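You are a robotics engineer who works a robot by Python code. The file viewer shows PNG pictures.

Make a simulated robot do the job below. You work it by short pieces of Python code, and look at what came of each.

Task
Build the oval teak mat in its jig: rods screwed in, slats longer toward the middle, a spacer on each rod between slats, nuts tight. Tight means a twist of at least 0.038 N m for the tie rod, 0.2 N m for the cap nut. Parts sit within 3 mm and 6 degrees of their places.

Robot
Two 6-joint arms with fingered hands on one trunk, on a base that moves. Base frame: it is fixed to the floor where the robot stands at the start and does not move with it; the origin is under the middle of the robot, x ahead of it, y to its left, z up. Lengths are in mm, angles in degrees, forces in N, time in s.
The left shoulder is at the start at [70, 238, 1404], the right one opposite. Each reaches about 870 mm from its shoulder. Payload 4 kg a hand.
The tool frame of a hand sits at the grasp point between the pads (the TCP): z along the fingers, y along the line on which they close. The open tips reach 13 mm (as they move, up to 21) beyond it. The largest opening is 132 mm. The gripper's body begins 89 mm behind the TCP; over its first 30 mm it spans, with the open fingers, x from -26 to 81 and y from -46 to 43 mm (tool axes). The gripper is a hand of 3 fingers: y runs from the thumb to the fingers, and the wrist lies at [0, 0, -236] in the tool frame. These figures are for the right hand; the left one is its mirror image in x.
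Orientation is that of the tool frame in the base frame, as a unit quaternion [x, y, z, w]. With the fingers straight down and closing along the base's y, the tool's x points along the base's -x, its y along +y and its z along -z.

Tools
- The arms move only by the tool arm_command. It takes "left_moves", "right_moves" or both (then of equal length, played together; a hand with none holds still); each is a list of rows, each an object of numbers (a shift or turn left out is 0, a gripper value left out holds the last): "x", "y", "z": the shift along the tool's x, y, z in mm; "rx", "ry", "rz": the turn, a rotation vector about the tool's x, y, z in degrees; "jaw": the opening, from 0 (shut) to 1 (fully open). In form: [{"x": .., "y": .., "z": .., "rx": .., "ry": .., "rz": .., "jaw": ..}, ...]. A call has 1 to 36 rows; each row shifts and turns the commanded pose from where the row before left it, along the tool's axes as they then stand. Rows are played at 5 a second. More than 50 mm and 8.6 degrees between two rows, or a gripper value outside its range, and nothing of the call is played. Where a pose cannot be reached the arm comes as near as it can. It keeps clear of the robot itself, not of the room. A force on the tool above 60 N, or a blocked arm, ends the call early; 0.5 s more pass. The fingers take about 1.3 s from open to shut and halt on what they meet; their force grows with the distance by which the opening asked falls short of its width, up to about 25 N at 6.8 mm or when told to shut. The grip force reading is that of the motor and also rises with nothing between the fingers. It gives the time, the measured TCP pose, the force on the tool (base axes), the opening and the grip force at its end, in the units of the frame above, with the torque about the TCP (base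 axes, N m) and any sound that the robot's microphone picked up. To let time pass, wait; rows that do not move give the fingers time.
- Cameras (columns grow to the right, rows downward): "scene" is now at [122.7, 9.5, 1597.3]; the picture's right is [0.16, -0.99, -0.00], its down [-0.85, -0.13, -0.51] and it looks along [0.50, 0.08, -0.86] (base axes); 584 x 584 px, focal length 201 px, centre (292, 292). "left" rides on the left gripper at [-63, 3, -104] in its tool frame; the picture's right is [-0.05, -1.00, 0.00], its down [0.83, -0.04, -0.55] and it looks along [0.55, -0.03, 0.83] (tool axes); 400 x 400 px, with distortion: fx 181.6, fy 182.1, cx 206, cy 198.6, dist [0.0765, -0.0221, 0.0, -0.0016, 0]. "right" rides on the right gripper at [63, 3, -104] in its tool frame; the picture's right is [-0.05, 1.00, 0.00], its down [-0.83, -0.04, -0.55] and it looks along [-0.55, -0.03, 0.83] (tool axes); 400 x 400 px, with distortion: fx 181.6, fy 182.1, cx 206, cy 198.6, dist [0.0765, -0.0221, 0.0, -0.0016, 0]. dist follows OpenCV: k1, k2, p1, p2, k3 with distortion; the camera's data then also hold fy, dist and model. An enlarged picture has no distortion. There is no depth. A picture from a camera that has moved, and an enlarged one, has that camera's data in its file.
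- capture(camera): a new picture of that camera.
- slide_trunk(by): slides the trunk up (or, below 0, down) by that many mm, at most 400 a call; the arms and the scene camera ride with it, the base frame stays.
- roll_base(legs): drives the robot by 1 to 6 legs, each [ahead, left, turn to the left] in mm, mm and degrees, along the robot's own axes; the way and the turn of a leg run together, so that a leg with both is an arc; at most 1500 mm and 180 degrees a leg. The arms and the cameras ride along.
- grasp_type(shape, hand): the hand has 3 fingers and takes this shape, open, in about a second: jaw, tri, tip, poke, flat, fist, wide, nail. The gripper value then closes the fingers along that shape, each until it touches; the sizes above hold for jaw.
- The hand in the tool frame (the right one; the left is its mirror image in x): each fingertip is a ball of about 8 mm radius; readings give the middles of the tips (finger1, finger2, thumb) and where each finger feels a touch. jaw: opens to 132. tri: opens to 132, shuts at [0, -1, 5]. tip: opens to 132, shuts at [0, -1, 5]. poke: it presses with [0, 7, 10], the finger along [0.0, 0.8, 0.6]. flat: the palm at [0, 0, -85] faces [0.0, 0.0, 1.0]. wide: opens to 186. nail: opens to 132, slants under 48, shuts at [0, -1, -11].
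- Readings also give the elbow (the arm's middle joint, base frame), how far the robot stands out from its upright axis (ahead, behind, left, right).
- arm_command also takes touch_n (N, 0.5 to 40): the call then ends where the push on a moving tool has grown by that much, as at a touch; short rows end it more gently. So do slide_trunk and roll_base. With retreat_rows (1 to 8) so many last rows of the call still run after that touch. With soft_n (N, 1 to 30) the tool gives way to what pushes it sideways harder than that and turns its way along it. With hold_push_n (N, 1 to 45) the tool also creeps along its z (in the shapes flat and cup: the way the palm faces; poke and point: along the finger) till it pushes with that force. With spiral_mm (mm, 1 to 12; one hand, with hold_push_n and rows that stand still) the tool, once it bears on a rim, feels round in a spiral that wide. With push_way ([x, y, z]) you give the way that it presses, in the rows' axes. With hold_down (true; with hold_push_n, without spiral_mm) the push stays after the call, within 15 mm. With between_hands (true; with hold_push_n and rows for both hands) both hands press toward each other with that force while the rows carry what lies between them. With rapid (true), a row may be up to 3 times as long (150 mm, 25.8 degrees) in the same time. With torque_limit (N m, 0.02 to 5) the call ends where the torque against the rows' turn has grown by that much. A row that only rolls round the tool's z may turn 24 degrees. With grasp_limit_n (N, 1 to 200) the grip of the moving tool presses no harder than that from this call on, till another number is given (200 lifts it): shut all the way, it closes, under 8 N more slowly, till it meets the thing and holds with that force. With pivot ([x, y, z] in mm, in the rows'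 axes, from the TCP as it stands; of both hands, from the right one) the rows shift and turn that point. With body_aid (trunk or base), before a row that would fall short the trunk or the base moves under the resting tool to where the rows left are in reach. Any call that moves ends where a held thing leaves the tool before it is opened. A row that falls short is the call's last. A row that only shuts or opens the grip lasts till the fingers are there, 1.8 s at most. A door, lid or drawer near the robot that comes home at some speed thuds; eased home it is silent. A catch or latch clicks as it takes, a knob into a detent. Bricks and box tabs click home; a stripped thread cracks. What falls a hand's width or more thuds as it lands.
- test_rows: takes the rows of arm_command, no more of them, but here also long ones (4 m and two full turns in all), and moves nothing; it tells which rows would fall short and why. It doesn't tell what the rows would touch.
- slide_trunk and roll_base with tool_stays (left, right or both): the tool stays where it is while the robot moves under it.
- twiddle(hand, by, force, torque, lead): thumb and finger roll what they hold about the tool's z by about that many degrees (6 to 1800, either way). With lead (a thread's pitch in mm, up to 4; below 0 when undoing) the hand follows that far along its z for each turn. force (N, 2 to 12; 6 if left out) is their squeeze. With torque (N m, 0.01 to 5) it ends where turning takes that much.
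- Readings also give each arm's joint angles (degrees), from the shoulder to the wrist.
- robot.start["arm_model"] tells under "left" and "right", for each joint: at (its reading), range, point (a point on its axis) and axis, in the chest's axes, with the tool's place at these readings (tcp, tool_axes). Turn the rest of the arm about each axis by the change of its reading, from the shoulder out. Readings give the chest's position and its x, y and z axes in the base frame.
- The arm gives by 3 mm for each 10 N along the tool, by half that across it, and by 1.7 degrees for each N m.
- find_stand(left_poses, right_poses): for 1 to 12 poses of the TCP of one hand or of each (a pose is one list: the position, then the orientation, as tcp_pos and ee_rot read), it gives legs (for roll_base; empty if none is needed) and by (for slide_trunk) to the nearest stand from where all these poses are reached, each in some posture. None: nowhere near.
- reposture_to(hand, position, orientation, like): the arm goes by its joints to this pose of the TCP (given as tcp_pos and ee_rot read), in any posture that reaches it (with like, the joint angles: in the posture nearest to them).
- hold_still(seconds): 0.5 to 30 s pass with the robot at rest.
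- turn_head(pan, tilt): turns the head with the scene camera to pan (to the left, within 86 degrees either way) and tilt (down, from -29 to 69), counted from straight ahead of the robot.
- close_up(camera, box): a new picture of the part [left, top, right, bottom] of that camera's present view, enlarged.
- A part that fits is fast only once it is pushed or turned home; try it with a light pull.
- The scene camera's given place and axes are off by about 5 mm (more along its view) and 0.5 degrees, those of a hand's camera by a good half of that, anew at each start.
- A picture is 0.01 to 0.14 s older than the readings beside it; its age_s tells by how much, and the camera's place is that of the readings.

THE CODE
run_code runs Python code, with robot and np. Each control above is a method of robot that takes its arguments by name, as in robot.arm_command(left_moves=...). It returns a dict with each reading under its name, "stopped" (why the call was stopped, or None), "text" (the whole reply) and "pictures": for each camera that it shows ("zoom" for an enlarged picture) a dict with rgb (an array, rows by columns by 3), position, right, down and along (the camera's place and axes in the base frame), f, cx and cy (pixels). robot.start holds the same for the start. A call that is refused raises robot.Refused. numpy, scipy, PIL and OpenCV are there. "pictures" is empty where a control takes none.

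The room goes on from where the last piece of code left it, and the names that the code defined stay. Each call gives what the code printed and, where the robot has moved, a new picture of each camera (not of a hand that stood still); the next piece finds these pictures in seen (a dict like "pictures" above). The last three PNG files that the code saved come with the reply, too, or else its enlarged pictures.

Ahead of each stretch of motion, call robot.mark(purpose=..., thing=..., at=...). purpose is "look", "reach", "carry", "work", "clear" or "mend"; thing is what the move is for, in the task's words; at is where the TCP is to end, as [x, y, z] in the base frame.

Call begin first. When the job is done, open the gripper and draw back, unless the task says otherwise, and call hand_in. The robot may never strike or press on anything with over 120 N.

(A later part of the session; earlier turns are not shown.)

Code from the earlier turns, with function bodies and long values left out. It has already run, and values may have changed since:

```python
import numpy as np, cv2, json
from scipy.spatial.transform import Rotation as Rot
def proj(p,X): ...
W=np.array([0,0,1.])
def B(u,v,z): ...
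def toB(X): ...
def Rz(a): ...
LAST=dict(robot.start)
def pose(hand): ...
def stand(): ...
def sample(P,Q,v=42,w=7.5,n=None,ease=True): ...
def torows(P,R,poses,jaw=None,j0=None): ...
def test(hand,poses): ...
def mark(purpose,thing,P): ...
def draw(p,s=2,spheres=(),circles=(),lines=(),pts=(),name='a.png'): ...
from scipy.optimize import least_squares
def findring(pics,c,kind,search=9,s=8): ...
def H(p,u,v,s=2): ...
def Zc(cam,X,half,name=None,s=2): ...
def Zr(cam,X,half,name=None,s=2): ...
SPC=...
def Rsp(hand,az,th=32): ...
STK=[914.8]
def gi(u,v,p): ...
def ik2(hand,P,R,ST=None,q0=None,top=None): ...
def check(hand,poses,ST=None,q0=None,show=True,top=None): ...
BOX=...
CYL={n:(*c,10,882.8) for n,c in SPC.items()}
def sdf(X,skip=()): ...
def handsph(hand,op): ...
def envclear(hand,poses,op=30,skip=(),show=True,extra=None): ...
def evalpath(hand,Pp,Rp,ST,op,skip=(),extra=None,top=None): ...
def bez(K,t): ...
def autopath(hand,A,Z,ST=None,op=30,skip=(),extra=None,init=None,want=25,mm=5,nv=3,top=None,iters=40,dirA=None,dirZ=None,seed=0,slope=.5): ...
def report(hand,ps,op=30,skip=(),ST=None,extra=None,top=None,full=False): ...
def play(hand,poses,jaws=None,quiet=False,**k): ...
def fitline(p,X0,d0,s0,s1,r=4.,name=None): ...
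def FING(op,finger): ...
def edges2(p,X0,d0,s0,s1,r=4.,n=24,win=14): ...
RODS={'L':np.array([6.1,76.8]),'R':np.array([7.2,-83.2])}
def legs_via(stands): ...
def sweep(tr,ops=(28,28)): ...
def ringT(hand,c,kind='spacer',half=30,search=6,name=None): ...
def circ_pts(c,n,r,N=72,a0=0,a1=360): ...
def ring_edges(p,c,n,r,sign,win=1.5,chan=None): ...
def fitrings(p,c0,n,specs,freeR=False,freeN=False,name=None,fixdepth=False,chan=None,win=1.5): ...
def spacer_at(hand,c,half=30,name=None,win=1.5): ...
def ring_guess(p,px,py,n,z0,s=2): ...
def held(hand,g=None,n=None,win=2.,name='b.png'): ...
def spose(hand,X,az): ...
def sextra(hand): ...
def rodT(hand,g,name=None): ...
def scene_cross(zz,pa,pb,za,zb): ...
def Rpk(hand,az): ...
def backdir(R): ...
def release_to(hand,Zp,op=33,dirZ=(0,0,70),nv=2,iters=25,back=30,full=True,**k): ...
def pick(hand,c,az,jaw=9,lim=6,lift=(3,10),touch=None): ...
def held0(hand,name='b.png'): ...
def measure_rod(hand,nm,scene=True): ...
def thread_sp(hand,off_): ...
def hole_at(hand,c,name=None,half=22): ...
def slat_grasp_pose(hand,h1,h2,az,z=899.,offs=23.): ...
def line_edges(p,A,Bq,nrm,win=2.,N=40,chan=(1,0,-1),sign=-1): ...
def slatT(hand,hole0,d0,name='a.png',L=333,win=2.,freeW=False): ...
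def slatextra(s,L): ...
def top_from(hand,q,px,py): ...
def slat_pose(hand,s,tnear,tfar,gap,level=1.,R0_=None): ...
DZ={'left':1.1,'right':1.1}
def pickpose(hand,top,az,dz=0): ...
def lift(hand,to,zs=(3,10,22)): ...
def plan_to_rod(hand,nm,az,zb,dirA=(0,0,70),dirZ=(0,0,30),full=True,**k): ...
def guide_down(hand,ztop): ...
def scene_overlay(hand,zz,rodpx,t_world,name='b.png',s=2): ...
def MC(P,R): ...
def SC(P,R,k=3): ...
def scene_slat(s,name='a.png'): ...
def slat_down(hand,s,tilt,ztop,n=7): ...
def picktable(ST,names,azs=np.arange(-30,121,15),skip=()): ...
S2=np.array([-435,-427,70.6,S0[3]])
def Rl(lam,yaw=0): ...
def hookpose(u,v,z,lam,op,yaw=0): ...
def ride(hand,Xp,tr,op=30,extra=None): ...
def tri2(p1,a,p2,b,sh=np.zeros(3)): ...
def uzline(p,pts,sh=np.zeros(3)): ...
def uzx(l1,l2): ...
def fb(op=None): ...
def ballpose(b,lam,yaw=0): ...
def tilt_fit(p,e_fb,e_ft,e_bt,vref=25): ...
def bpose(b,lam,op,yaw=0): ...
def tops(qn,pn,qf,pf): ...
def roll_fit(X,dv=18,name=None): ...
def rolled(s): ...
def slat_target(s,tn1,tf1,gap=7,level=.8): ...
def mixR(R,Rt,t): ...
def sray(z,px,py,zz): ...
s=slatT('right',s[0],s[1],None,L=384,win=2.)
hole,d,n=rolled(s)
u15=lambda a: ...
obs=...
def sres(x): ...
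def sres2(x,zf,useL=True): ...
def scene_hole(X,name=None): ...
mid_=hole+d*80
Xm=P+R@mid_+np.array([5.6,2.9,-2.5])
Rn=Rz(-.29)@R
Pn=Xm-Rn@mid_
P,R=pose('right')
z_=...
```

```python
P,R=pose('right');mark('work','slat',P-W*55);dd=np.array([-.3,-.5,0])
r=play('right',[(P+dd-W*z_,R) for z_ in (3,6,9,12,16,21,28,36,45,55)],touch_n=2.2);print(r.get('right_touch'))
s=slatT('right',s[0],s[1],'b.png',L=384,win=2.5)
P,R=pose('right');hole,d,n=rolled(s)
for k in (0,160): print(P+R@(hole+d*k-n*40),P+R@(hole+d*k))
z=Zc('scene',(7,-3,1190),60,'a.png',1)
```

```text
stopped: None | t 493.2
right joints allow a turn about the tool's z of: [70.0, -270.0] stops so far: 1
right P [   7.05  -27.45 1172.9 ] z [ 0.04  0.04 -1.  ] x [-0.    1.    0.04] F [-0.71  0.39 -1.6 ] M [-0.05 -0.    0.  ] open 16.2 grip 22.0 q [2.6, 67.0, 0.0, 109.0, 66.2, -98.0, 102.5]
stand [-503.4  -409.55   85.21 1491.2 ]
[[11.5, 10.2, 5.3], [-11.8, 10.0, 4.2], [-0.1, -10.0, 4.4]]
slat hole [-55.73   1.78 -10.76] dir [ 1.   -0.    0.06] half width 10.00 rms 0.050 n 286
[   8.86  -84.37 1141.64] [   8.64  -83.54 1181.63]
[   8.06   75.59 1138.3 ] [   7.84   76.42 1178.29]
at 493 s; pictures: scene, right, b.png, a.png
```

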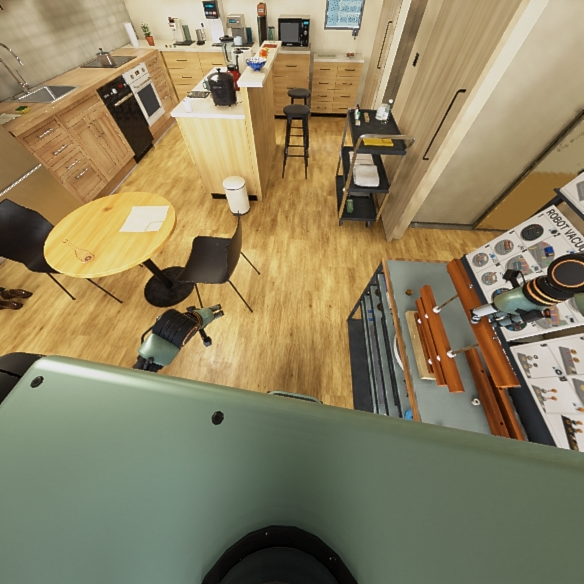

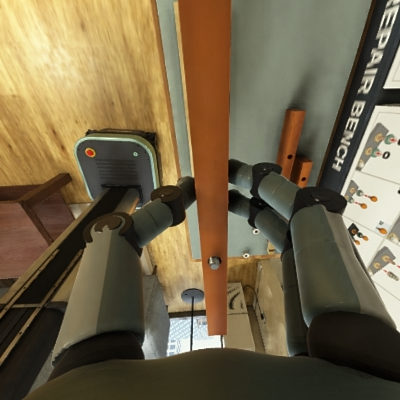

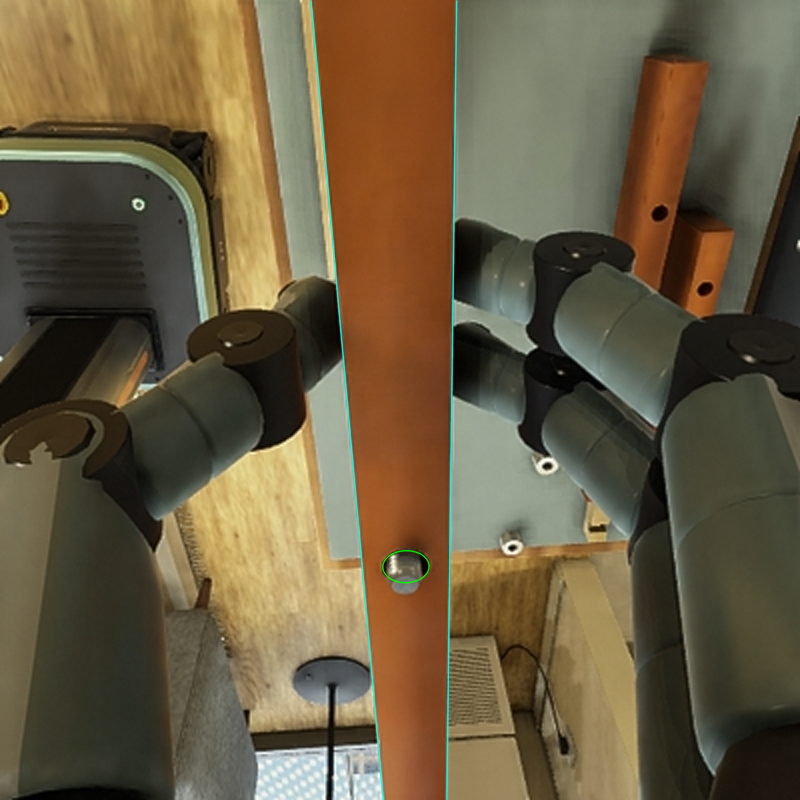

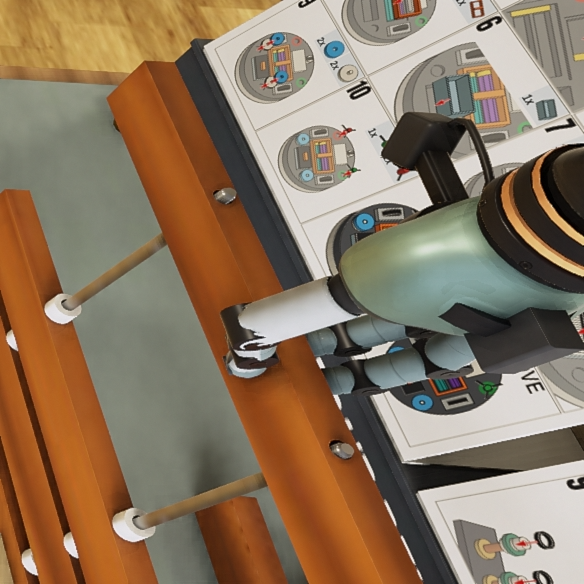

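```python
P,R=pose('right');hole,d,n=rolled(s)
RODS['R']=tuple((P+R@(hole-n*20))[:2]);RODS['L']=tuple((P+R@(hole+d*160-n*20))[:2]);print(RODS)
ps=slat_down('right',rolled(s),1.7,STK[0]+52+6,n=5);o=envclear('right',ps,16);report('right',ps,16)
if o[0][1][0]>8:
    mark('carry','slat',ps[-1][0]-W*7)
    r=play('right',ps)
    if not r['stopped']:
        P,R=pose('right');r=play('right',[(P-W*z_,R) for z_ in (3,6,9,12,15)],touch_n=3.5);print(r.get('right_touch'))
    s=slatT('right',s[0]+np.array([0,0,1.]),s[1]-np.array([0,0,.02]),'b.png',L=380,win=3)
    P,R=pose('right');hole,d,n=rolled(s)
    for k in (0,160): print(P+R@(hole+d*k-n*40),P+R@(hole+d*k))
    z=Zc('scene',(7,-3,1020),60,'a.png',2)
```

```text
{'L': (np.float64(7.950183900415436), np.float64(76.00731577058517)), 'R': (np.float64(8.747626838821578), np.float64(-83.95582992018531))}
  clear [('rodR', (11.2, 9, 3)), ('rodL', (14.5, 1, 4)), ('A1', (37.0, 29, 4)), ('spR', (42.3, 20, 4))]
5 rows; margin 8.3 (row 0), arm 68, hand 11 (row 4), jump 4 end q [ -0.  51.   0. 100.  49. -94.  92.]
stopped: None | t 494.6
right joints allow a turn about the tool's z of: [70.0, -260.0] stops so far: 1
right P [   5.51  -26.73 1069.8 ] z [ 0.04  0.04 -1.  ] x [-0.    1.    0.04] F [ 0.37 -1.76 -1.5 ] M [-0.02 -0.    0.  ] open 16.2 grip 21.7 q [-0.4, 51.1, 0.0, 100.7, 49.4, -94.4, 93.3]
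stand [-503.4  -409.55   85.21 1490.  ]
stopped: stopped in row 5 (right hand): the force on the tool changed by as much as was asked; the commanded pose now lies on the row's line, as far along as the tool got | t 496.0
right joints allow a turn about the tool's z of: [80.0, -260.0] stops so far: 1 stopped in row 5 (right hand): the force on the tool changed by as much as was asked; the commanded pose now lies on the row's line, as far along as the tool got
right P [   6.98  -26.02 1060.9 ] z [ 0.04  0.04 -1.  ] x [-0.    1.    0.04] F [-0.18 -1.54 -0.8 ] M [ 0.02 -0.01 -0.01] open 16.2 grip 22.0 q [-0.5, 50.1, 0.0, 99.9, 48.3, -93.9, 92.6]
stand [-503.4  -409.55   85.21 1490.  ]
[[12.9, 9.4, 5.0], [-12.0, 9.9, 4.5], [0.3, -9.4, 4.6]]
slat hole [-55.91   2.01  -9.73] dir [ 1.   -0.01  0.04] half width 10.00 rms 0.046 n 313
[   8.86  -82.3  1028.75] [   8.67  -82.24 1068.75]
[   7.86   77.7  1028.51] [   7.66   77.76 1068.51]
at 496 s; pictures: scene, right, b.png, a.png
```

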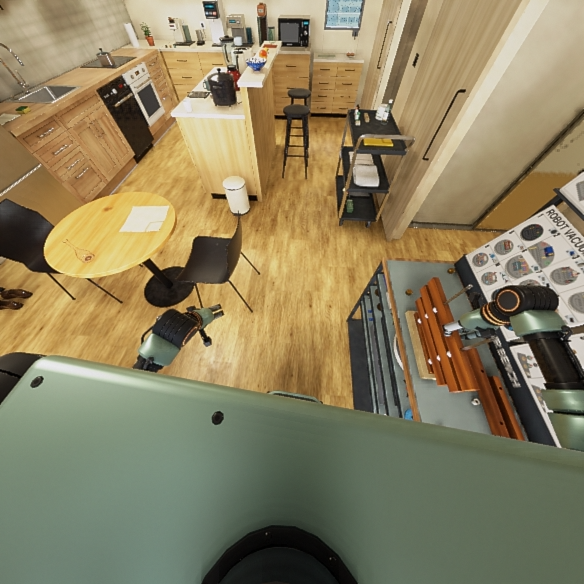

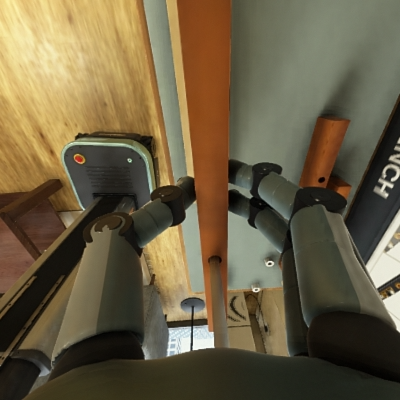

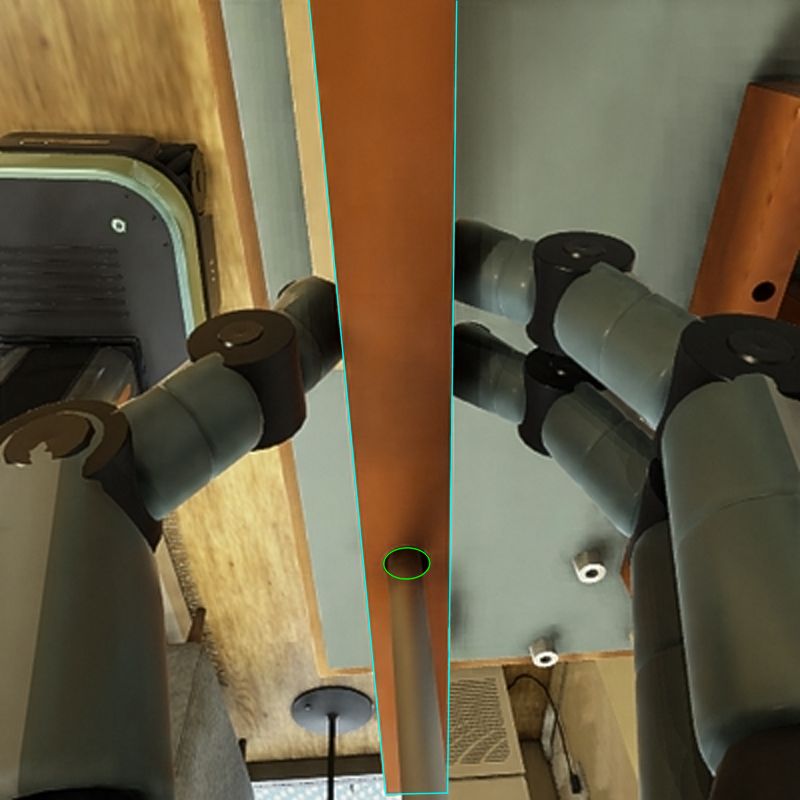

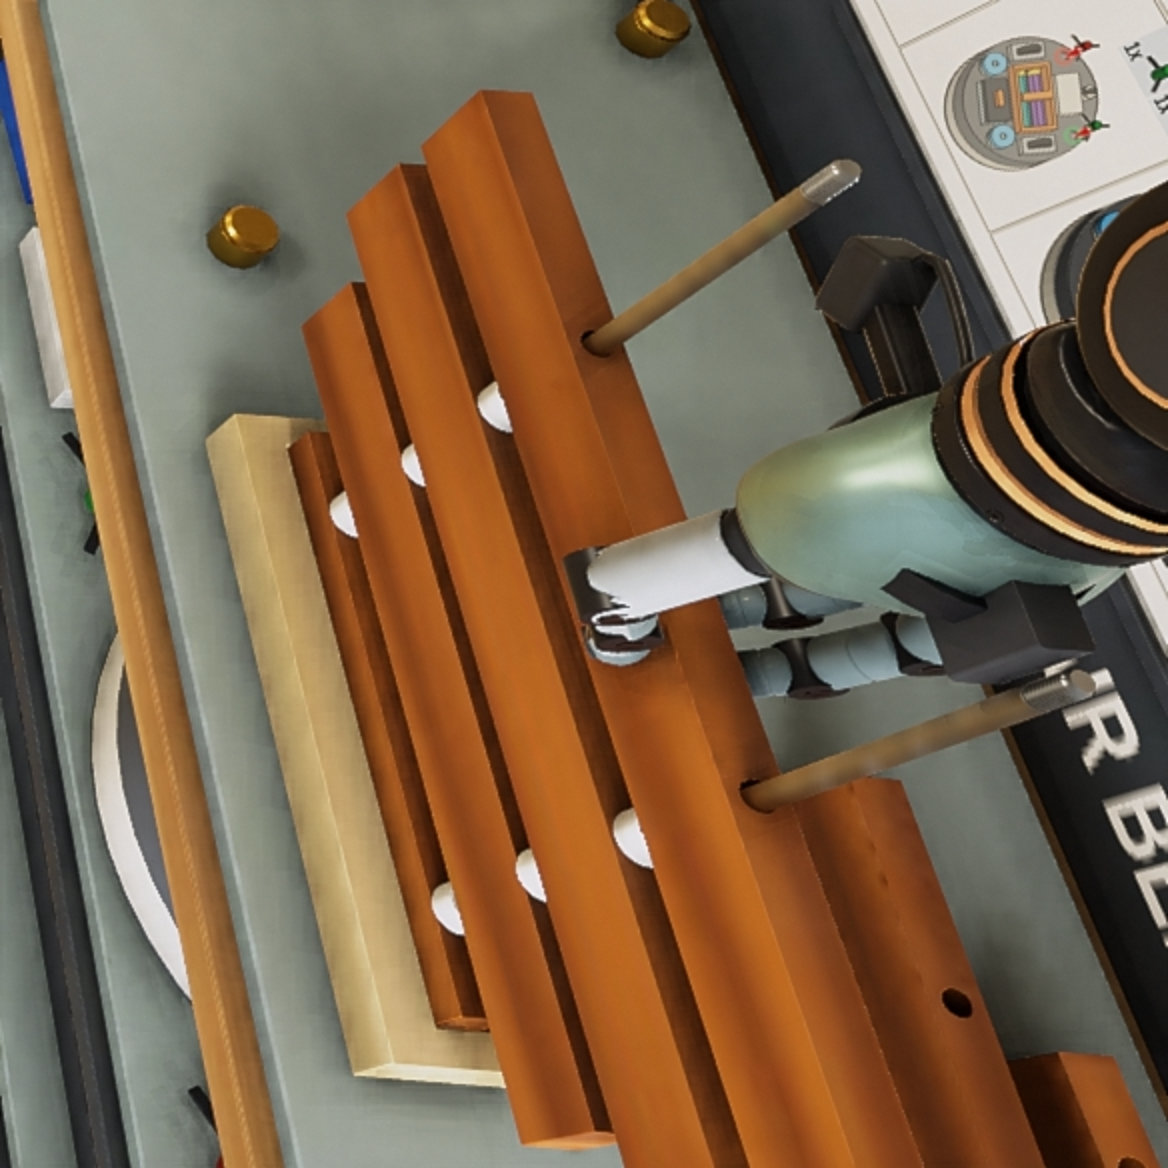

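```python
BOX['D1']=(7.5,-3,0.4,191,10,1029,1069);STK[0]=1069.0
CYL.pop('spL',None);CYL.pop('spR',None)
RODS['L']=(7.0,77.0);RODS['R']=(7.8,-82.8)
BOX['B']=(185,-181.5,-1.04,166.5,10,870.7,910.8);BOX['C']=(227.5,-236,0.54,120,10,870.7,910.8)
S1=stand();picktable(S1,['s1','s2','s4','s6'],azs=np.arange(-45,61,15));picktable(S2,['s1','s2','s4','s6'],azs=np.arange(-45,61,15))
P,R=pose('right');az=5;Zp=pickpose('right',(*SPC['s1'],882.8),az,27)
k1=(P+W*22,R);k2=(P+W*42+np.array([4,0,0]),R)
path=sample(*autopath('right',k2,Zp,op=32,dirA=(110,0,10),dirZ=(0,0,60),nv=3,iters=40,want=30,init=[[80,0,0],[90,-40,0],[50,-30,0]]))
ps=[(P,R),(P+W*6,R),k1,k2]+path;report('right',ps[1:],32,full=True);test('right',ps)
```

```text
az       -45     -30     -15       0      15      30      45      60
s1    20/ 29  22/ 41  22/ 40  16/ 34  11/ 30   5/ 25   0/ 18  -3/ 15
s2     5/ 18   0/ 22  -3/ 24  -8/ 27 -11/ 31 -13/ 32 -14/ 26 -13/ 23
s4    11/ -9  11/ -8  10/ -2   7/  1   1/  5  -3/  9  -6/  3  -6/ -1
s6    19/-11  18/-10  16/-19  15/-21  13/ -1  11/  6   9/  0   8/ -4
az       -45     -30     -15       0      15      30      45      60
s1    14/ 29  16/ 41  15/ 40  17/ 34  22/ 30  23/ 25  20/ 18  17/ 15
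s2    20/ 18  20/ 22  19/ 24  15/ 27   9/ 31   4/ 32   0/ 26  -2/ 23
s4    21/ -9  25/ -8  24/ -2  22/  1  20/  5  17/  9  14/  3  12/ -1
s6    21/-11  26/-10  31/-19  30/-21  28/ -1  25/  6  22/  0  20/ -4
[[   7  -26 1067    0   51   99   49  -94   92   15   66    5]
 [   7  -26 1083    0   53  101   52  -95   94   13   81    8]
 [  11  -26 1103    1   57  102   55  -96   95   12  100   15]
 [  25  -27 1104    4   56   97   57  -98   90   12  102   22]
 [  58  -32 1106   11   55   85   58 -104   77   11  108   29]
 [  94  -46 1104   16   54   74   54 -108   64    7  118   43]
 [ 125  -71 1096   17   54   68   51 -109   52    6  122   62]
 [ 147 -101 1082   13   56   67   50 -106   44    9  123   85]
 [ 162 -134 1064    5   59   70   51 -102   40   10  119   99]
 [ 173 -167 1044   -5   63   74   53  -95   38    9  110  100]
 [ 180 -201 1023  -16   66   78   54  -88   38    7  102   91]
 [ 184 -234 1002  -26   69   82   53  -81   38    6  102   72]
 [ 183 -265  983  -34   69   86   49  -75   38    5  108   52]
 [ 170 -290  967  -41   69   90   43  -71   40    6   99   36]
 [ 137 -305  956  -46   67   97   34  -71   42    7   87   33]
 [  98 -309  950  -48   62  104   26  -74   43    9   89   41]
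 [  58 -307  944  -49   55  110   16  -77   42   13  101   44]
 [  19 -303  935  -49   45  114    4  -77   39   17  126   38]
 [   0 -300  924  -50   37  114   -6  -72   38   16  147   27]
 [  -2 -300  918  -51   35  113   -9  -69   39   15  154   23]]
20 rows; margin 5.3 (row 12), arm 66, hand 5 (row 0), jump 14 end q [-51.  35.   0. 113.  -9. -69.  39.]
every row is in reach
right fingertips at the last pose, as now bent (base frame): [[550.0, -283.0, 909.0], [570.0, -280.0, 921.0], [565.0, -312.0, 911.0]]
at 496 s; pictures: scene
```

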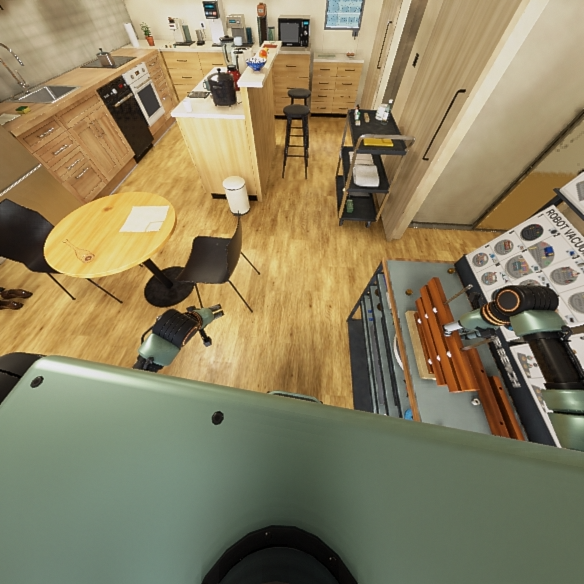

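```python
az=30;SPC['s6']=(150.5,-201.5);CYL['s6']=(150.5,-201.5,9.6,882.8)
for a in (24,27,30,33,36): print(a,end='');envclear('right',[pickpose('right',(*SPC['s6'],882.8),a,dz) for dz in (27,0)],27,skip=('s6',))
Zp=pickpose('right',(*SPC['s6'],882.8),az,30)
path=sample(*autopath('right',k2,Zp,op=32,dirA=(110,0,10),dirZ=(0,0,60),nv=3,iters=35,want=30,init=[[30,0,0],[30,0,0],[20,0,0]]))
ps=[(P,R),(P+W*6,R),k1,k2]+path;report('right',ps[1:],32,full=True);test('right',ps)
```

```text
24  clear [('B', (4.4, 20, 1)), ('D1', (16.6, 8, 1)), ('A1', (20.6, 1, 0)), ('E1', (44.2, 0, 1))]
27  clear [('B', (5.5, 20, 1)), ('D1', (22.7, 8, 1)), ('A1', (27.2, 1, 0)), ('C', (47.5, 20, 1))]
30  clear [('B', (4.6, 29, 0)), ('D1', (28.8, 8, 1)), ('A1', (33.7, 0, 0)), ('C', (47.8, 29, 1))]
33  clear [('B', (3.5, 29, 1)), ('D1', (34.9, 8, 1)), ('A1', (39.2, 0, 0)), ('C', (46.6, 29, 1))]
36  clear [('B', (2.3, 29, 1)), ('D1', (41.0, 8, 1)), ('A1', (44.9, 0, 0)), ('C', (45.5, 29, 1))]
[[   7  -26 1067    0   51   99   49  -94   92   15   66    5]
 [   7  -26 1083    0   53  101   52  -95   94   13   81    8]
 [  11  -26 1103    1   57  102   55  -96   95   12  100   15]
 [  31  -26 1107    3   58   97   59  -96   89   11  107   25]
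 [  67  -28 1124    8   60   88   63  -99   76   10  130   37]
 [  92  -37 1135    9   62   85   63 -101   66    9  146   39]
 [ 107  -51 1130    5   65   86   63  -98   60    8  147   42]
 [ 120  -68 1112   -1   67   87   62  -93   55    6  135   52]
 [ 134  -86 1087   -7   69   88   60  -88   49    6  116   63]
 [ 149 -104 1059  -11   68   87   57  -83   43    6   98   71]
 [ 165 -122 1031  -14   66   84   54  -78   35    7   88   65]
 [ 179 -138 1008  -16   65   81   51  -74   27    7   86   66]
 [ 189 -152  989  -19   64   80   50  -69   20    8   91   63]
 [ 192 -166  975  -24   65   80   50  -63   14    7   99   49]
 [ 188 -178  965  -30   67   83   49  -57   12    7  107   38]
 [ 178 -188  955  -37   69   86   46  -50   13    6  110   30]
 [ 166 -196  945  -42   69   90   37  -45   17    6   97   20]
 [ 157 -201  934  -45   65   92   25  -42   19    7   86   12]
 [ 153 -203  925  -44   61   92   16  -40   20   10   80    6]
 [ 153 -203  921  -44   59   91   11  -39   20   11   78    4]]
20 rows; margin 5.6 (row 15), arm 66, hand 4 (row 19), jump 13 end q [-44.  59.   0.  91.  11. -39.  20.]
every row is in reach
right fingertips at the last pose, as now bent (base frame): [[652.0, -141.0, 912.0], [670.0, -131.0, 924.0], [678.0, -161.0, 915.0]]
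at 496 s; pictures: scene
```

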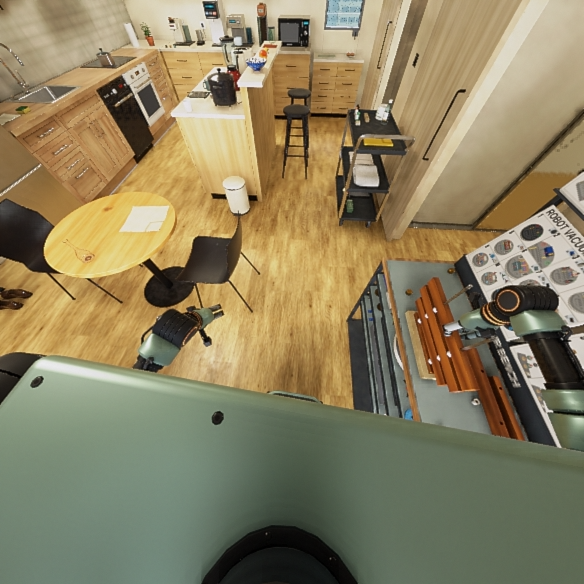

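```python
az=29;Zp=pickpose('right',(SPC['s6'][0]-3,SPC['s6'][1],882.8),az,38)
path=sample(*autopath('right',k2,Zp,op=32,dirA=(110,0,10),dirZ=(0,0,60),nv=3,iters=35,want=30,init=[[30,0,0],[30,0,0],[20,0,0]]))
ps=[(P,R),(P+W*6,R),k1,k2]+path;report('right',ps[1:],32)
t_=robot.test_rows(right_moves=torows(P,R,ps))['text'];print(t_[:60]);o=envclear('right',ps[4:],30)
if t_.startswith('every') and o[0][1][0]>8:
    mark('clear','slat',ps[4][0]);mark('reach','spacer',Zp[0])
    r=play('right',ps,{0:32,10:27})
    c,e=spacer_at('right',(*SPC['s6'],882.8),name='a.png');print(c,e)
    z=Zc('scene',(7,-3,1000),60,'b.png',2)
```

```text
21 rows; margin 5.3 (row 18), arm 66, hand 5 (row 0), jump 13 end q [-46.  61.   0.  93.  11. -41.  24.]
every row is in reach
right fingertips at the last pose, as 
  clear [('B', (11.0, 29, 17)), ('D1', (23.9, 29, 0)), ('A1', (26.5, 1, 16)), ('rodR', (26.6, 9, 0))]
stopped: None | t 501.7
right joints allow a turn about the tool's z of: [140.0, -190.0] stops so far: 1
right P [ 150.46 -204.81  927.8 ] z [ 0.48  0.23 -0.85] x [-0.85 -0.13 -0.51] F [-0.28  0.11 -0.4 ] M [ 0.01 -0.    0.  ] open 25.6 grip 0.0 q [-46.2, 60.6, 0.0, 94.2, 10.4, -41.1, 24.1]
stand [-503.4  -409.55   85.21 1490.  ]
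[ 151.92 -201.6   880.43] 0.016024963850227003
at 502 s; pictures: scene, right, a.png, b.png
```

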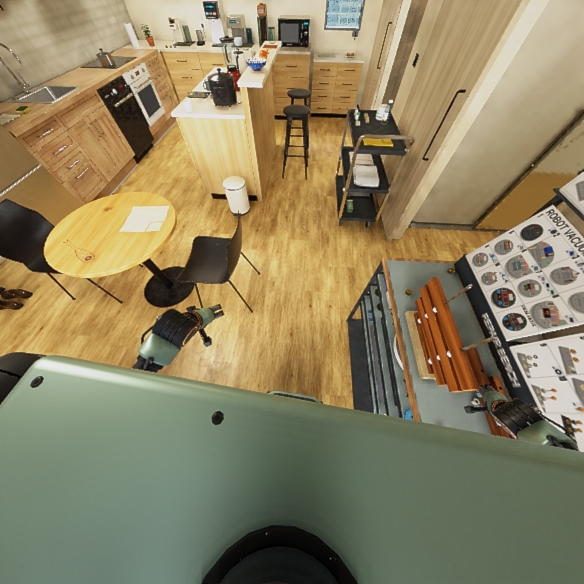

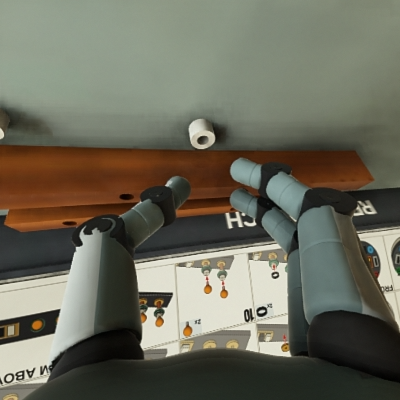

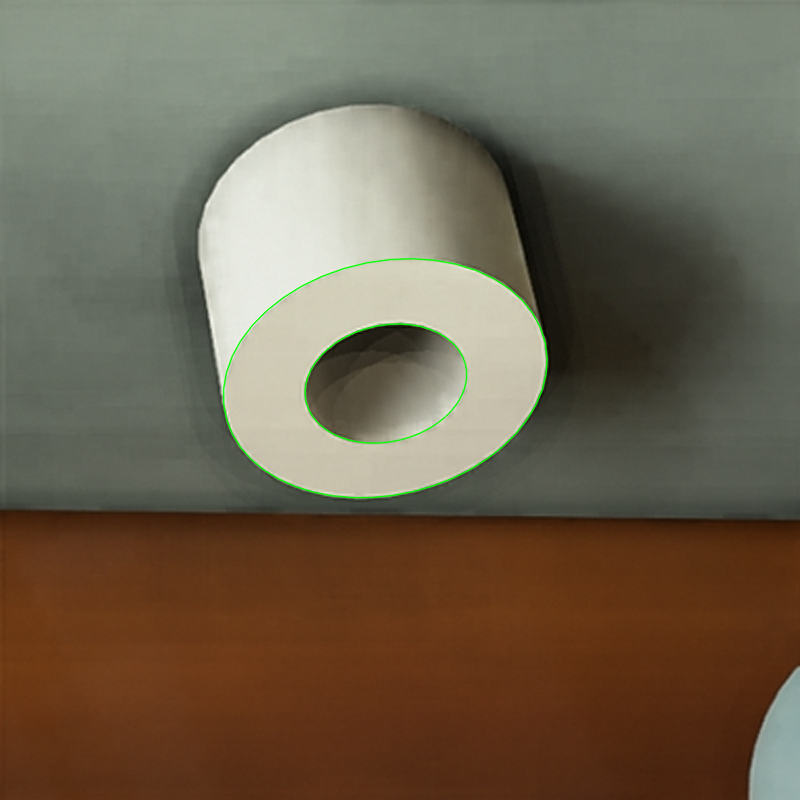

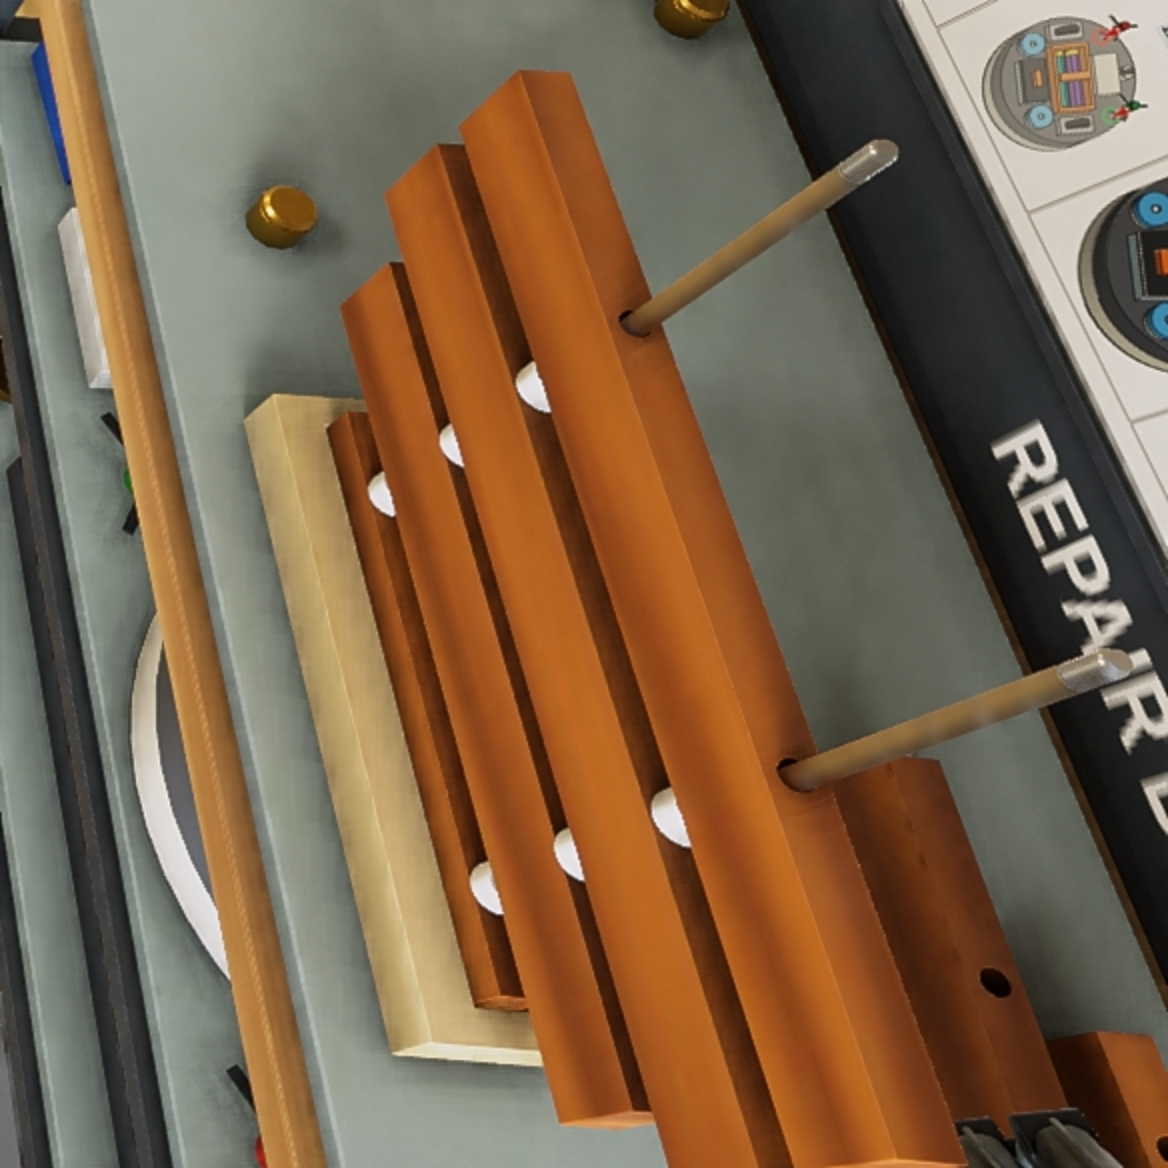

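```python
p=Zr('right',(*SPC['s6'],882.8),30)
fB=[sray(p,*H(p,*a)[1:],c[2]-12) for a in ((100,512),(700,519))];print(fB)
uB=np.mean([f_[0] for f_ in fB])+10;BOX['B']=(uB+.36,-181.5,-1.04,166.5,10,868.5,908.6)
Pg,Rg=pickpose('right',c,az);envclear('right',[pose('right'),(Pg+W*20,Rg),(Pg,Rg)],25.6,skip=('s6',));envclear('right',[(Pg,Rg)],9,skip=('s6',))
```

```text
[array([ 176.59, -215.52,  868.43]), array([ 177.13, -171.91,  868.43])]
  clear [('B', (6.0, 29, 2)), ('D1', (26.6, 8, 2)), ('A1', (31.4, 0, 0)), ('C', (46.6, 20, 2))]
  clear [('B', (4.9, 20, 0)), ('D1', (26.6, 8, 0)), ('A1', (38.0, 1, 0)), ('C', (44.9, 20, 0))]
at 502 s; pictures: 1474_zoom.png
```

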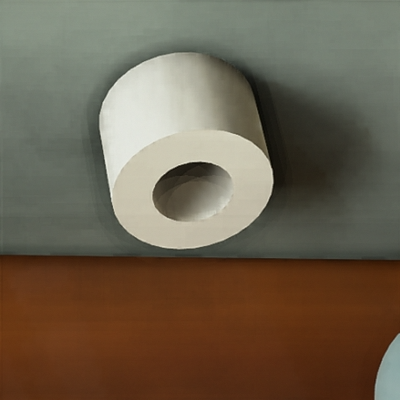

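```python
DZ['right']=1.7
r=pick('right',c,az)
lift('right',(*RODS['L'],1225),zs=(3,12,28));del CYL['s6']
ps,ok=plan_to_rod('right','L',45,STK[0]+14.3,dirA=(20,0,90),dirZ=(0,-20,30),nv=3,iters=35)
```

```text
shift [  3.88   1.43 -38.71]
down None [-1.06  0.78  1.01] [ 1.28 -0.29  2.3 ] [None, None, [4.7, -25.5, 15.3]]
shut 10.5 5.9 [[11.5, 11.2, 10.2], None, [3.1, -5.9, 4.6]] [-1.25  1.46  2.2 ]
stopped: None | t 506.0
right joints allow a turn about the tool's z of: [150.0, -190.0] stops so far: 1
right P [ 154.06 -200.1   918.1 ] z [ 0.47  0.23 -0.85] x [-0.85 -0.13 -0.51] F [-0.39  0.91 -0.2 ] M [-0.01  0.02  0.  ] open 9.9 grip 1.4 q [-42.5, 57.1, 0.0, 91.1, 11.1, -40.6, 18.7]
stand [-503.4  -409.55   85.21 1490.5 ]
[[8.1, 9.0, 5.9], None, [2.3, -7.4, 5.1]] [[12.4, 14.7, 6.3], [-11.7, 10.8, 3.2], [-0.2, -14.3, 4.0]]
held [6.78 0.82 7.25] [-0.51  0.15 -0.84] rms 0.028 axis in bench [-0.    0.02  1.  ]
6 rows; margin 15.1 (row 0), arm 80, hand 8 (row 5), jump 3 end q [  5.  33.   0. 104.  10. -85. -26.]
[[ 156 -199  927  -43   61   91   20  -42   15    9   78   11]
 [ 162 -192  946  -42   68   90   38  -45    5    6   96   18]
 [ 169 -171  968  -33   69   86   51  -55  -10    6  101   31]
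 [ 175 -138  992  -21   66   82   53  -66  -20    7   88   46]
 [ 177 -105 1018  -12   64   81   51  -73  -24    8   85   60]
 [ 177  -75 1046   -7   63   82   50  -77  -25    8   91   50]
 [ 173  -47 1076   -3   63   84   48  -79  -25    8  102   45]
 [ 166  -21 1107    1   64   87   47  -82  -24    8  117   45]
 [ 155    3 1139    4   63   90   45  -85  -23    8  134   57]
 [ 138   24 1169    8   62   94   42  -88  -21    9  147   75]
 [ 113   42 1197   12   59   99   39  -93  -20   11  158   65]
 [  81   56 1219   15   55  104   35  -99  -19   13  155   49]
 [  43   65 1232   18   49  109   29 -104  -20   11  143   30]
 [  14   72 1233   17   43  113   23 -106  -22    9  134   18]
 [  10   76 1227   16   42  114   22 -104  -24   11  132   12]]
15 rows; margin 5.5 (row 2), arm 78, hand 11 (row 0), jump 17 end q [  16.   42.    0.  114.   22. -104.  -24.]
every row is in reach
at 506 s; pictures: scene, right, b.png
```

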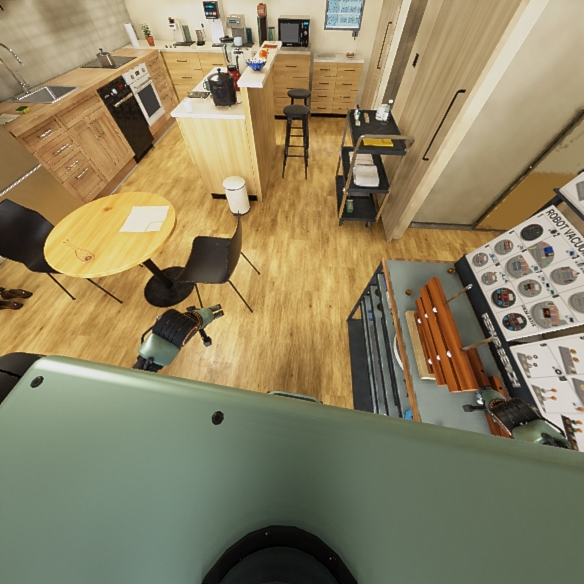

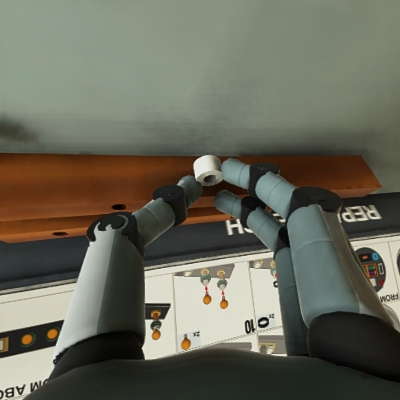

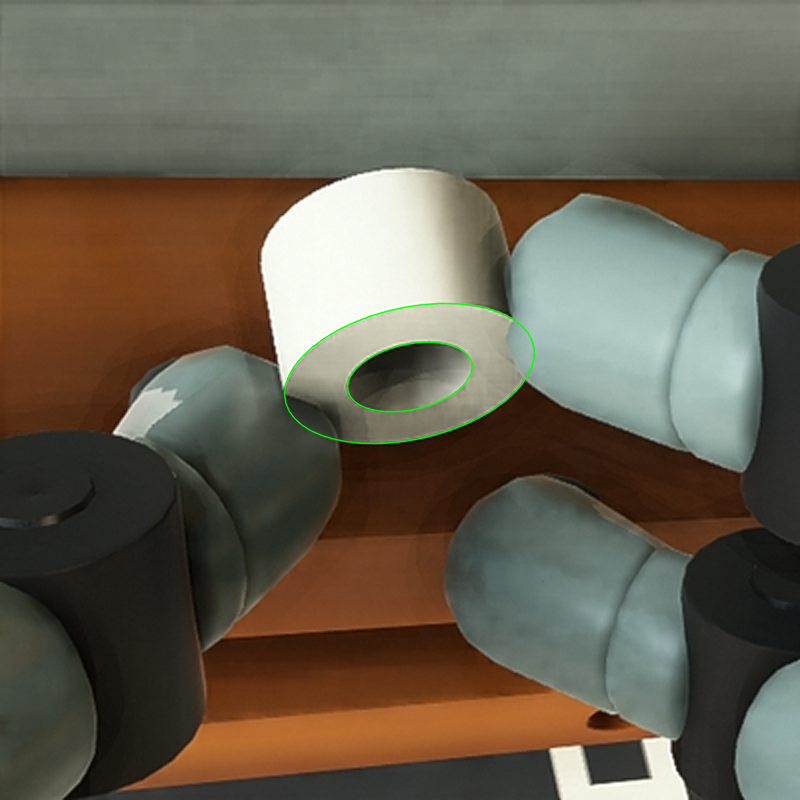

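```python
mark('carry','spacer',ps[-1][0]);r=play('right',ps);print(r.get('right_touch'))
off_=measure_rod('right','L');print(off_)
```

```text
stopped: None | t 509.5
right joints allow a turn about the tool's z of: [190.0, -140.0] stops so far: 1
right P [   8.27   74.09 1227.8 ] z [ 0.4   0.37 -0.84] x [-0.78 -0.34 -0.52] F [ 0.32 -0.02 -0.2 ] M [ 0.    0.03 -0.01] open 10.3 grip 2.9 q [15.5, 42.1, 0.0, 115.2, 20.8, -104.5, -23.6]
stand [-503.4  -409.55   85.21 1491.1 ]
[[9.7, 8.6, 5.8], None, [2.7, -7.0, 4.8]]
held [6.13 1.23 9.06] [-0.53  0.17 -0.83] rms 0.043 axis in bench [0.01 0.02 1.  ]
 rod [   7.27   78.74 1187.38] offset [  0.89   2.64 -17.8 ]
 rod [   6.95   78.39 1187.78] offset [  0.57   2.29 -17.41]
 rod [   7.43   78.9  1187.19] offset [  1.05   2.8  -17.99]
 by height [   6.48   78.19 1188.2 ] [  0.11   2.08 -16.98]
[  0.74   2.54 -17.65]
at 510 s; pictures: scene, right, a.png, c.png
```

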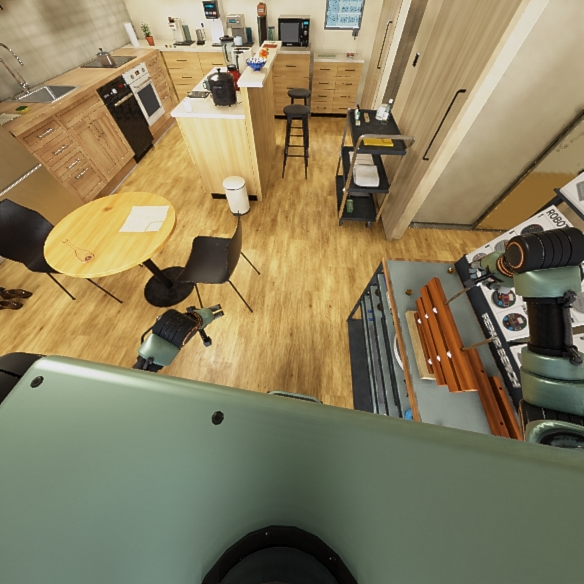

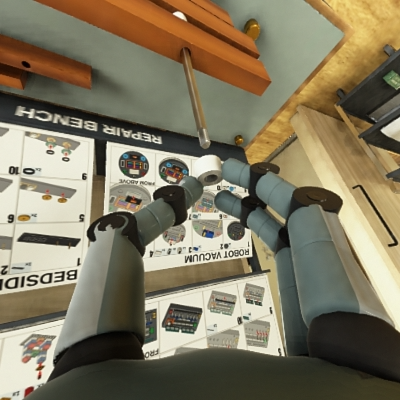

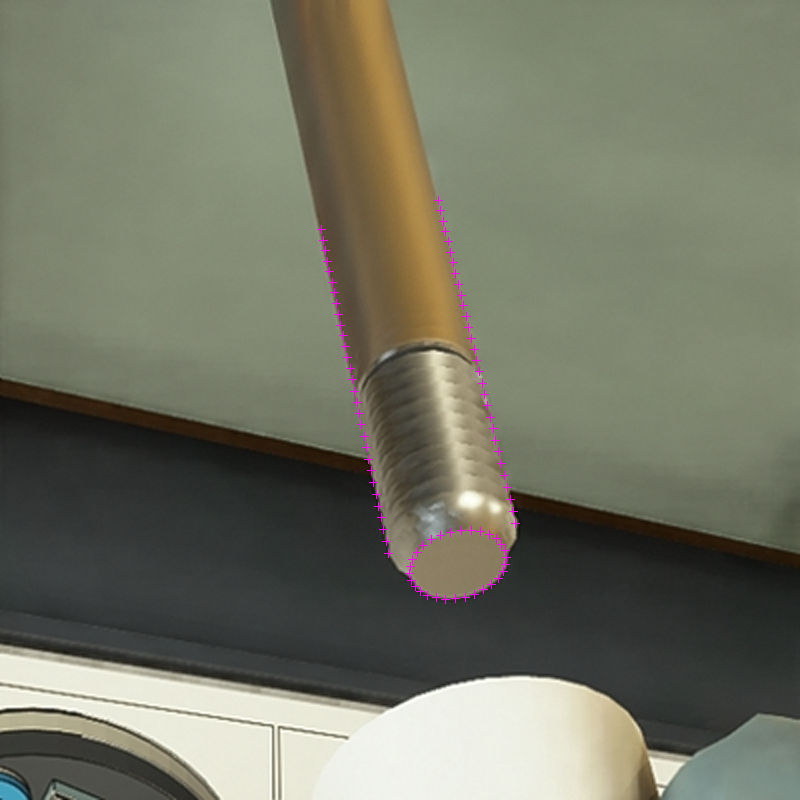

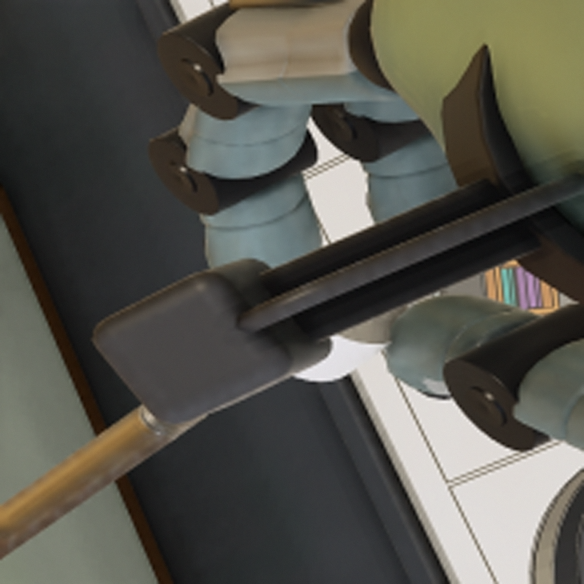

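```python
r=thread_sp('right',np.array([1.2,2.8,-18.0]))
if not r['stopped']:
    r=guide_down('right',STK[0]+14.0)
    print(r['stopped'], pose('right')[0])
```

```text
stopped: None | t 512.1
right joints allow a turn about the tool's z of: [190.0, -140.0] stops so far: 1
right P [   9.91   77.96 1194.9 ] z [ 0.4   0.36 -0.84] x [-0.78 -0.34 -0.52] F [-0.19  0.61 -0.8 ] M [-0.01 -0.02 -0.03] open 10.4 grip 3.1 q [12.8, 39.7, 0.0, 113.0, 17.8, -100.2, -24.5]
stand [-503.4  -409.55   85.21 1491.1 ]
[[9.4, 8.9, 6.3], None, [2.8, -6.3, 5.2]]
held [6.73 1.19 7.53] [-0.49  0.17 -0.85] rms 0.026 axis in bench [-0.03  0.    1.  ]
stopped: None | t 513.8
right joints allow a turn about the tool's z of: [190.0, -140.0] stops so far: 1
right P [   7.13   76.91 1093.  ] z [ 0.4   0.36 -0.84] x [-0.78 -0.34 -0.52] F [ 1.89 -0.11  0.3 ] M [ 0.04  0.02 -0.01] open 10.4 grip 3.1 q [5.0, 31.9, 0.0, 104.7, 8.9, -85.6, -26.0]
stand [-503.4  -409.55   85.21 1491.1 ]
[[8.8, 8.7, 6.5], None, [3.1, -6.2, 5.3]]
None [   7.13   76.91 1093.  ]
at 514 s; pictures: scene, right, b.png
```

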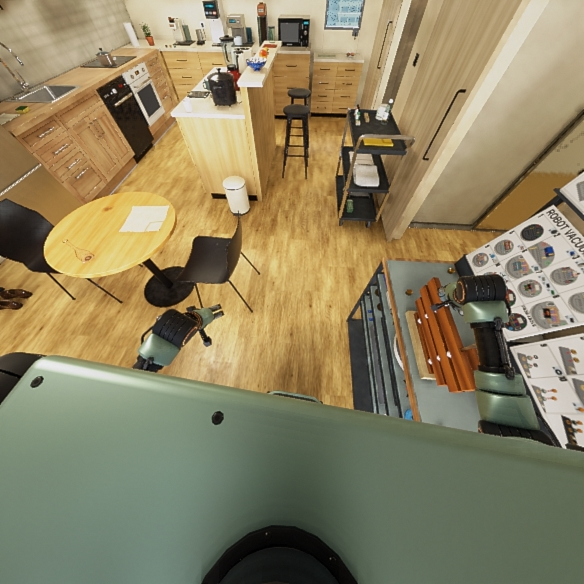

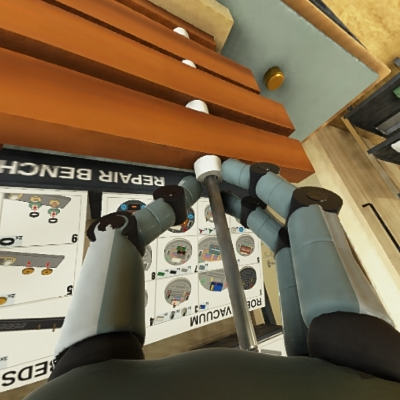

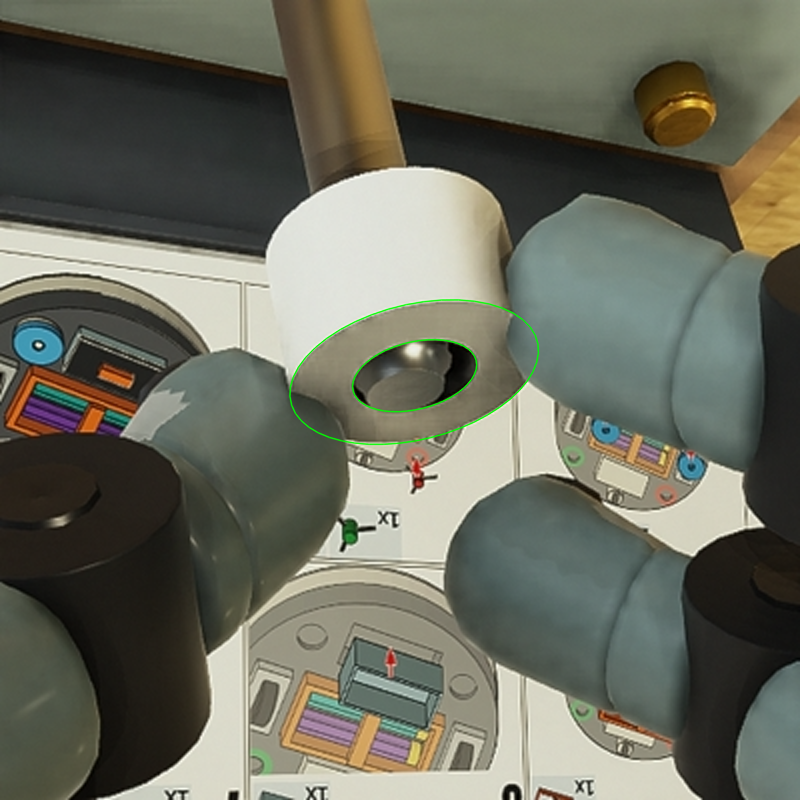

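```python
CYL['spL']=(7,77,9.6,1081);BOX['B']=(185,-181.5,-1.04,166.5,10,870.7,910.8)
P,R=pose('right');S0=stand();S2=np.array([-435,-427,70.6,S0[3]])
Xp=(np.array([-66,-112,1116.]),Rsp('right',30,20))
ps=release_to('right',Xp,op=33,dirZ=(0,50,0),nv=2,want=35);test('right',ps)
L_,tr=legs_via([S2[:3]]);print(L_);Xe=ride('right',Xp,tr)
az=-5;Zp=pickpose('right',(SPC['s2'][0]+2.5,SPC['s2'][1]+1,882.8),az,27)
ps2=sample(*autopath('right',Xe,Zp,ST=S2,op=30,dirZ=(0,0,70),nv=2,iters=25,want=30));report('right',ps2,30,ST=S2,full=True)
```

```text
[[  -7   69 1096    4   31  107    8  -87  -26   25   93   10]
 [ -22   65 1106    4   30  110    8  -90  -26   25  105   21]
 [ -44   40 1114    1   31  116   10  -96  -21   19  123   38]
 [ -50    3 1118   -4   37  122   16  -98  -13   17  133   45]
 [ -52  -35 1120  -11   47  128   23  -97   -1   16  146   42]
 [ -58  -72 1120  -19   59  133   32  -93   14   11  159   45]
 [ -65  -99 1117  -25   69  136   37  -89   26    6  169   54]
 [ -66 -112 1116  -32   82  137   41  -80   38   -1  176   54]]
8 rows; margin -1.2 (row 7), arm 93, hand 10 (row 0), jump 15 end q [-32.  82.   0. 137.  41. -80.  38.]
every row is in reach
right fingertips at the last pose, as now bent (base frame): [[417.0, -138.0, 1108.0], [439.0, -131.0, 1117.0], [443.0, -157.0, 1111.0]]
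[[-2.734362953110494, -70.72639895166031, -14.610934978088435]]
[[ -48 -127 1116   -1  175   39]
 [ -30 -143 1116   -1  176   30]
 [ -13 -160 1116   -1  173   31]
 [   3 -177 1116   -1  158   32]
 [  19 -194 1116   -1  143   33]
 [  34 -212 1116   -1  129   33]
 [  49 -230 1116   -1  115   40]
 [  63 -249 1116   -1  102   55]]
[[  66 -261 1102  -35   80  137   37  -80   39    0  102   54]
 [  72 -285 1074  -39   72  135   29  -82   38    4  102   59]
 [  78 -310 1047  -42   66  132   22  -82   37    7  102   70]
 [  86 -336 1023  -46   62  129   16  -79   38    9  102   94]
 [  95 -364 1000  -49   60  126   11  -76   40   10  102   99]
 [ 107 -392  980  -52   58  122    8  -72   43   11  102   82]
 [ 119 -418  956  -53   54  117    4  -68   43   13  102   58]
 [ 124 -428  931  -50   47  112   -1  -65   40   16  102   35]
 [ 125 -429  918  -49   43  109   -3  -64   37   17  102   23]]
9 rows; margin 0.1 (row 0), arm 102, hand 23 (row 8), jump 8 end q [-49.  43.   0. 109.  -3. -64.  37.]
at 514 s; pictures: scene
```

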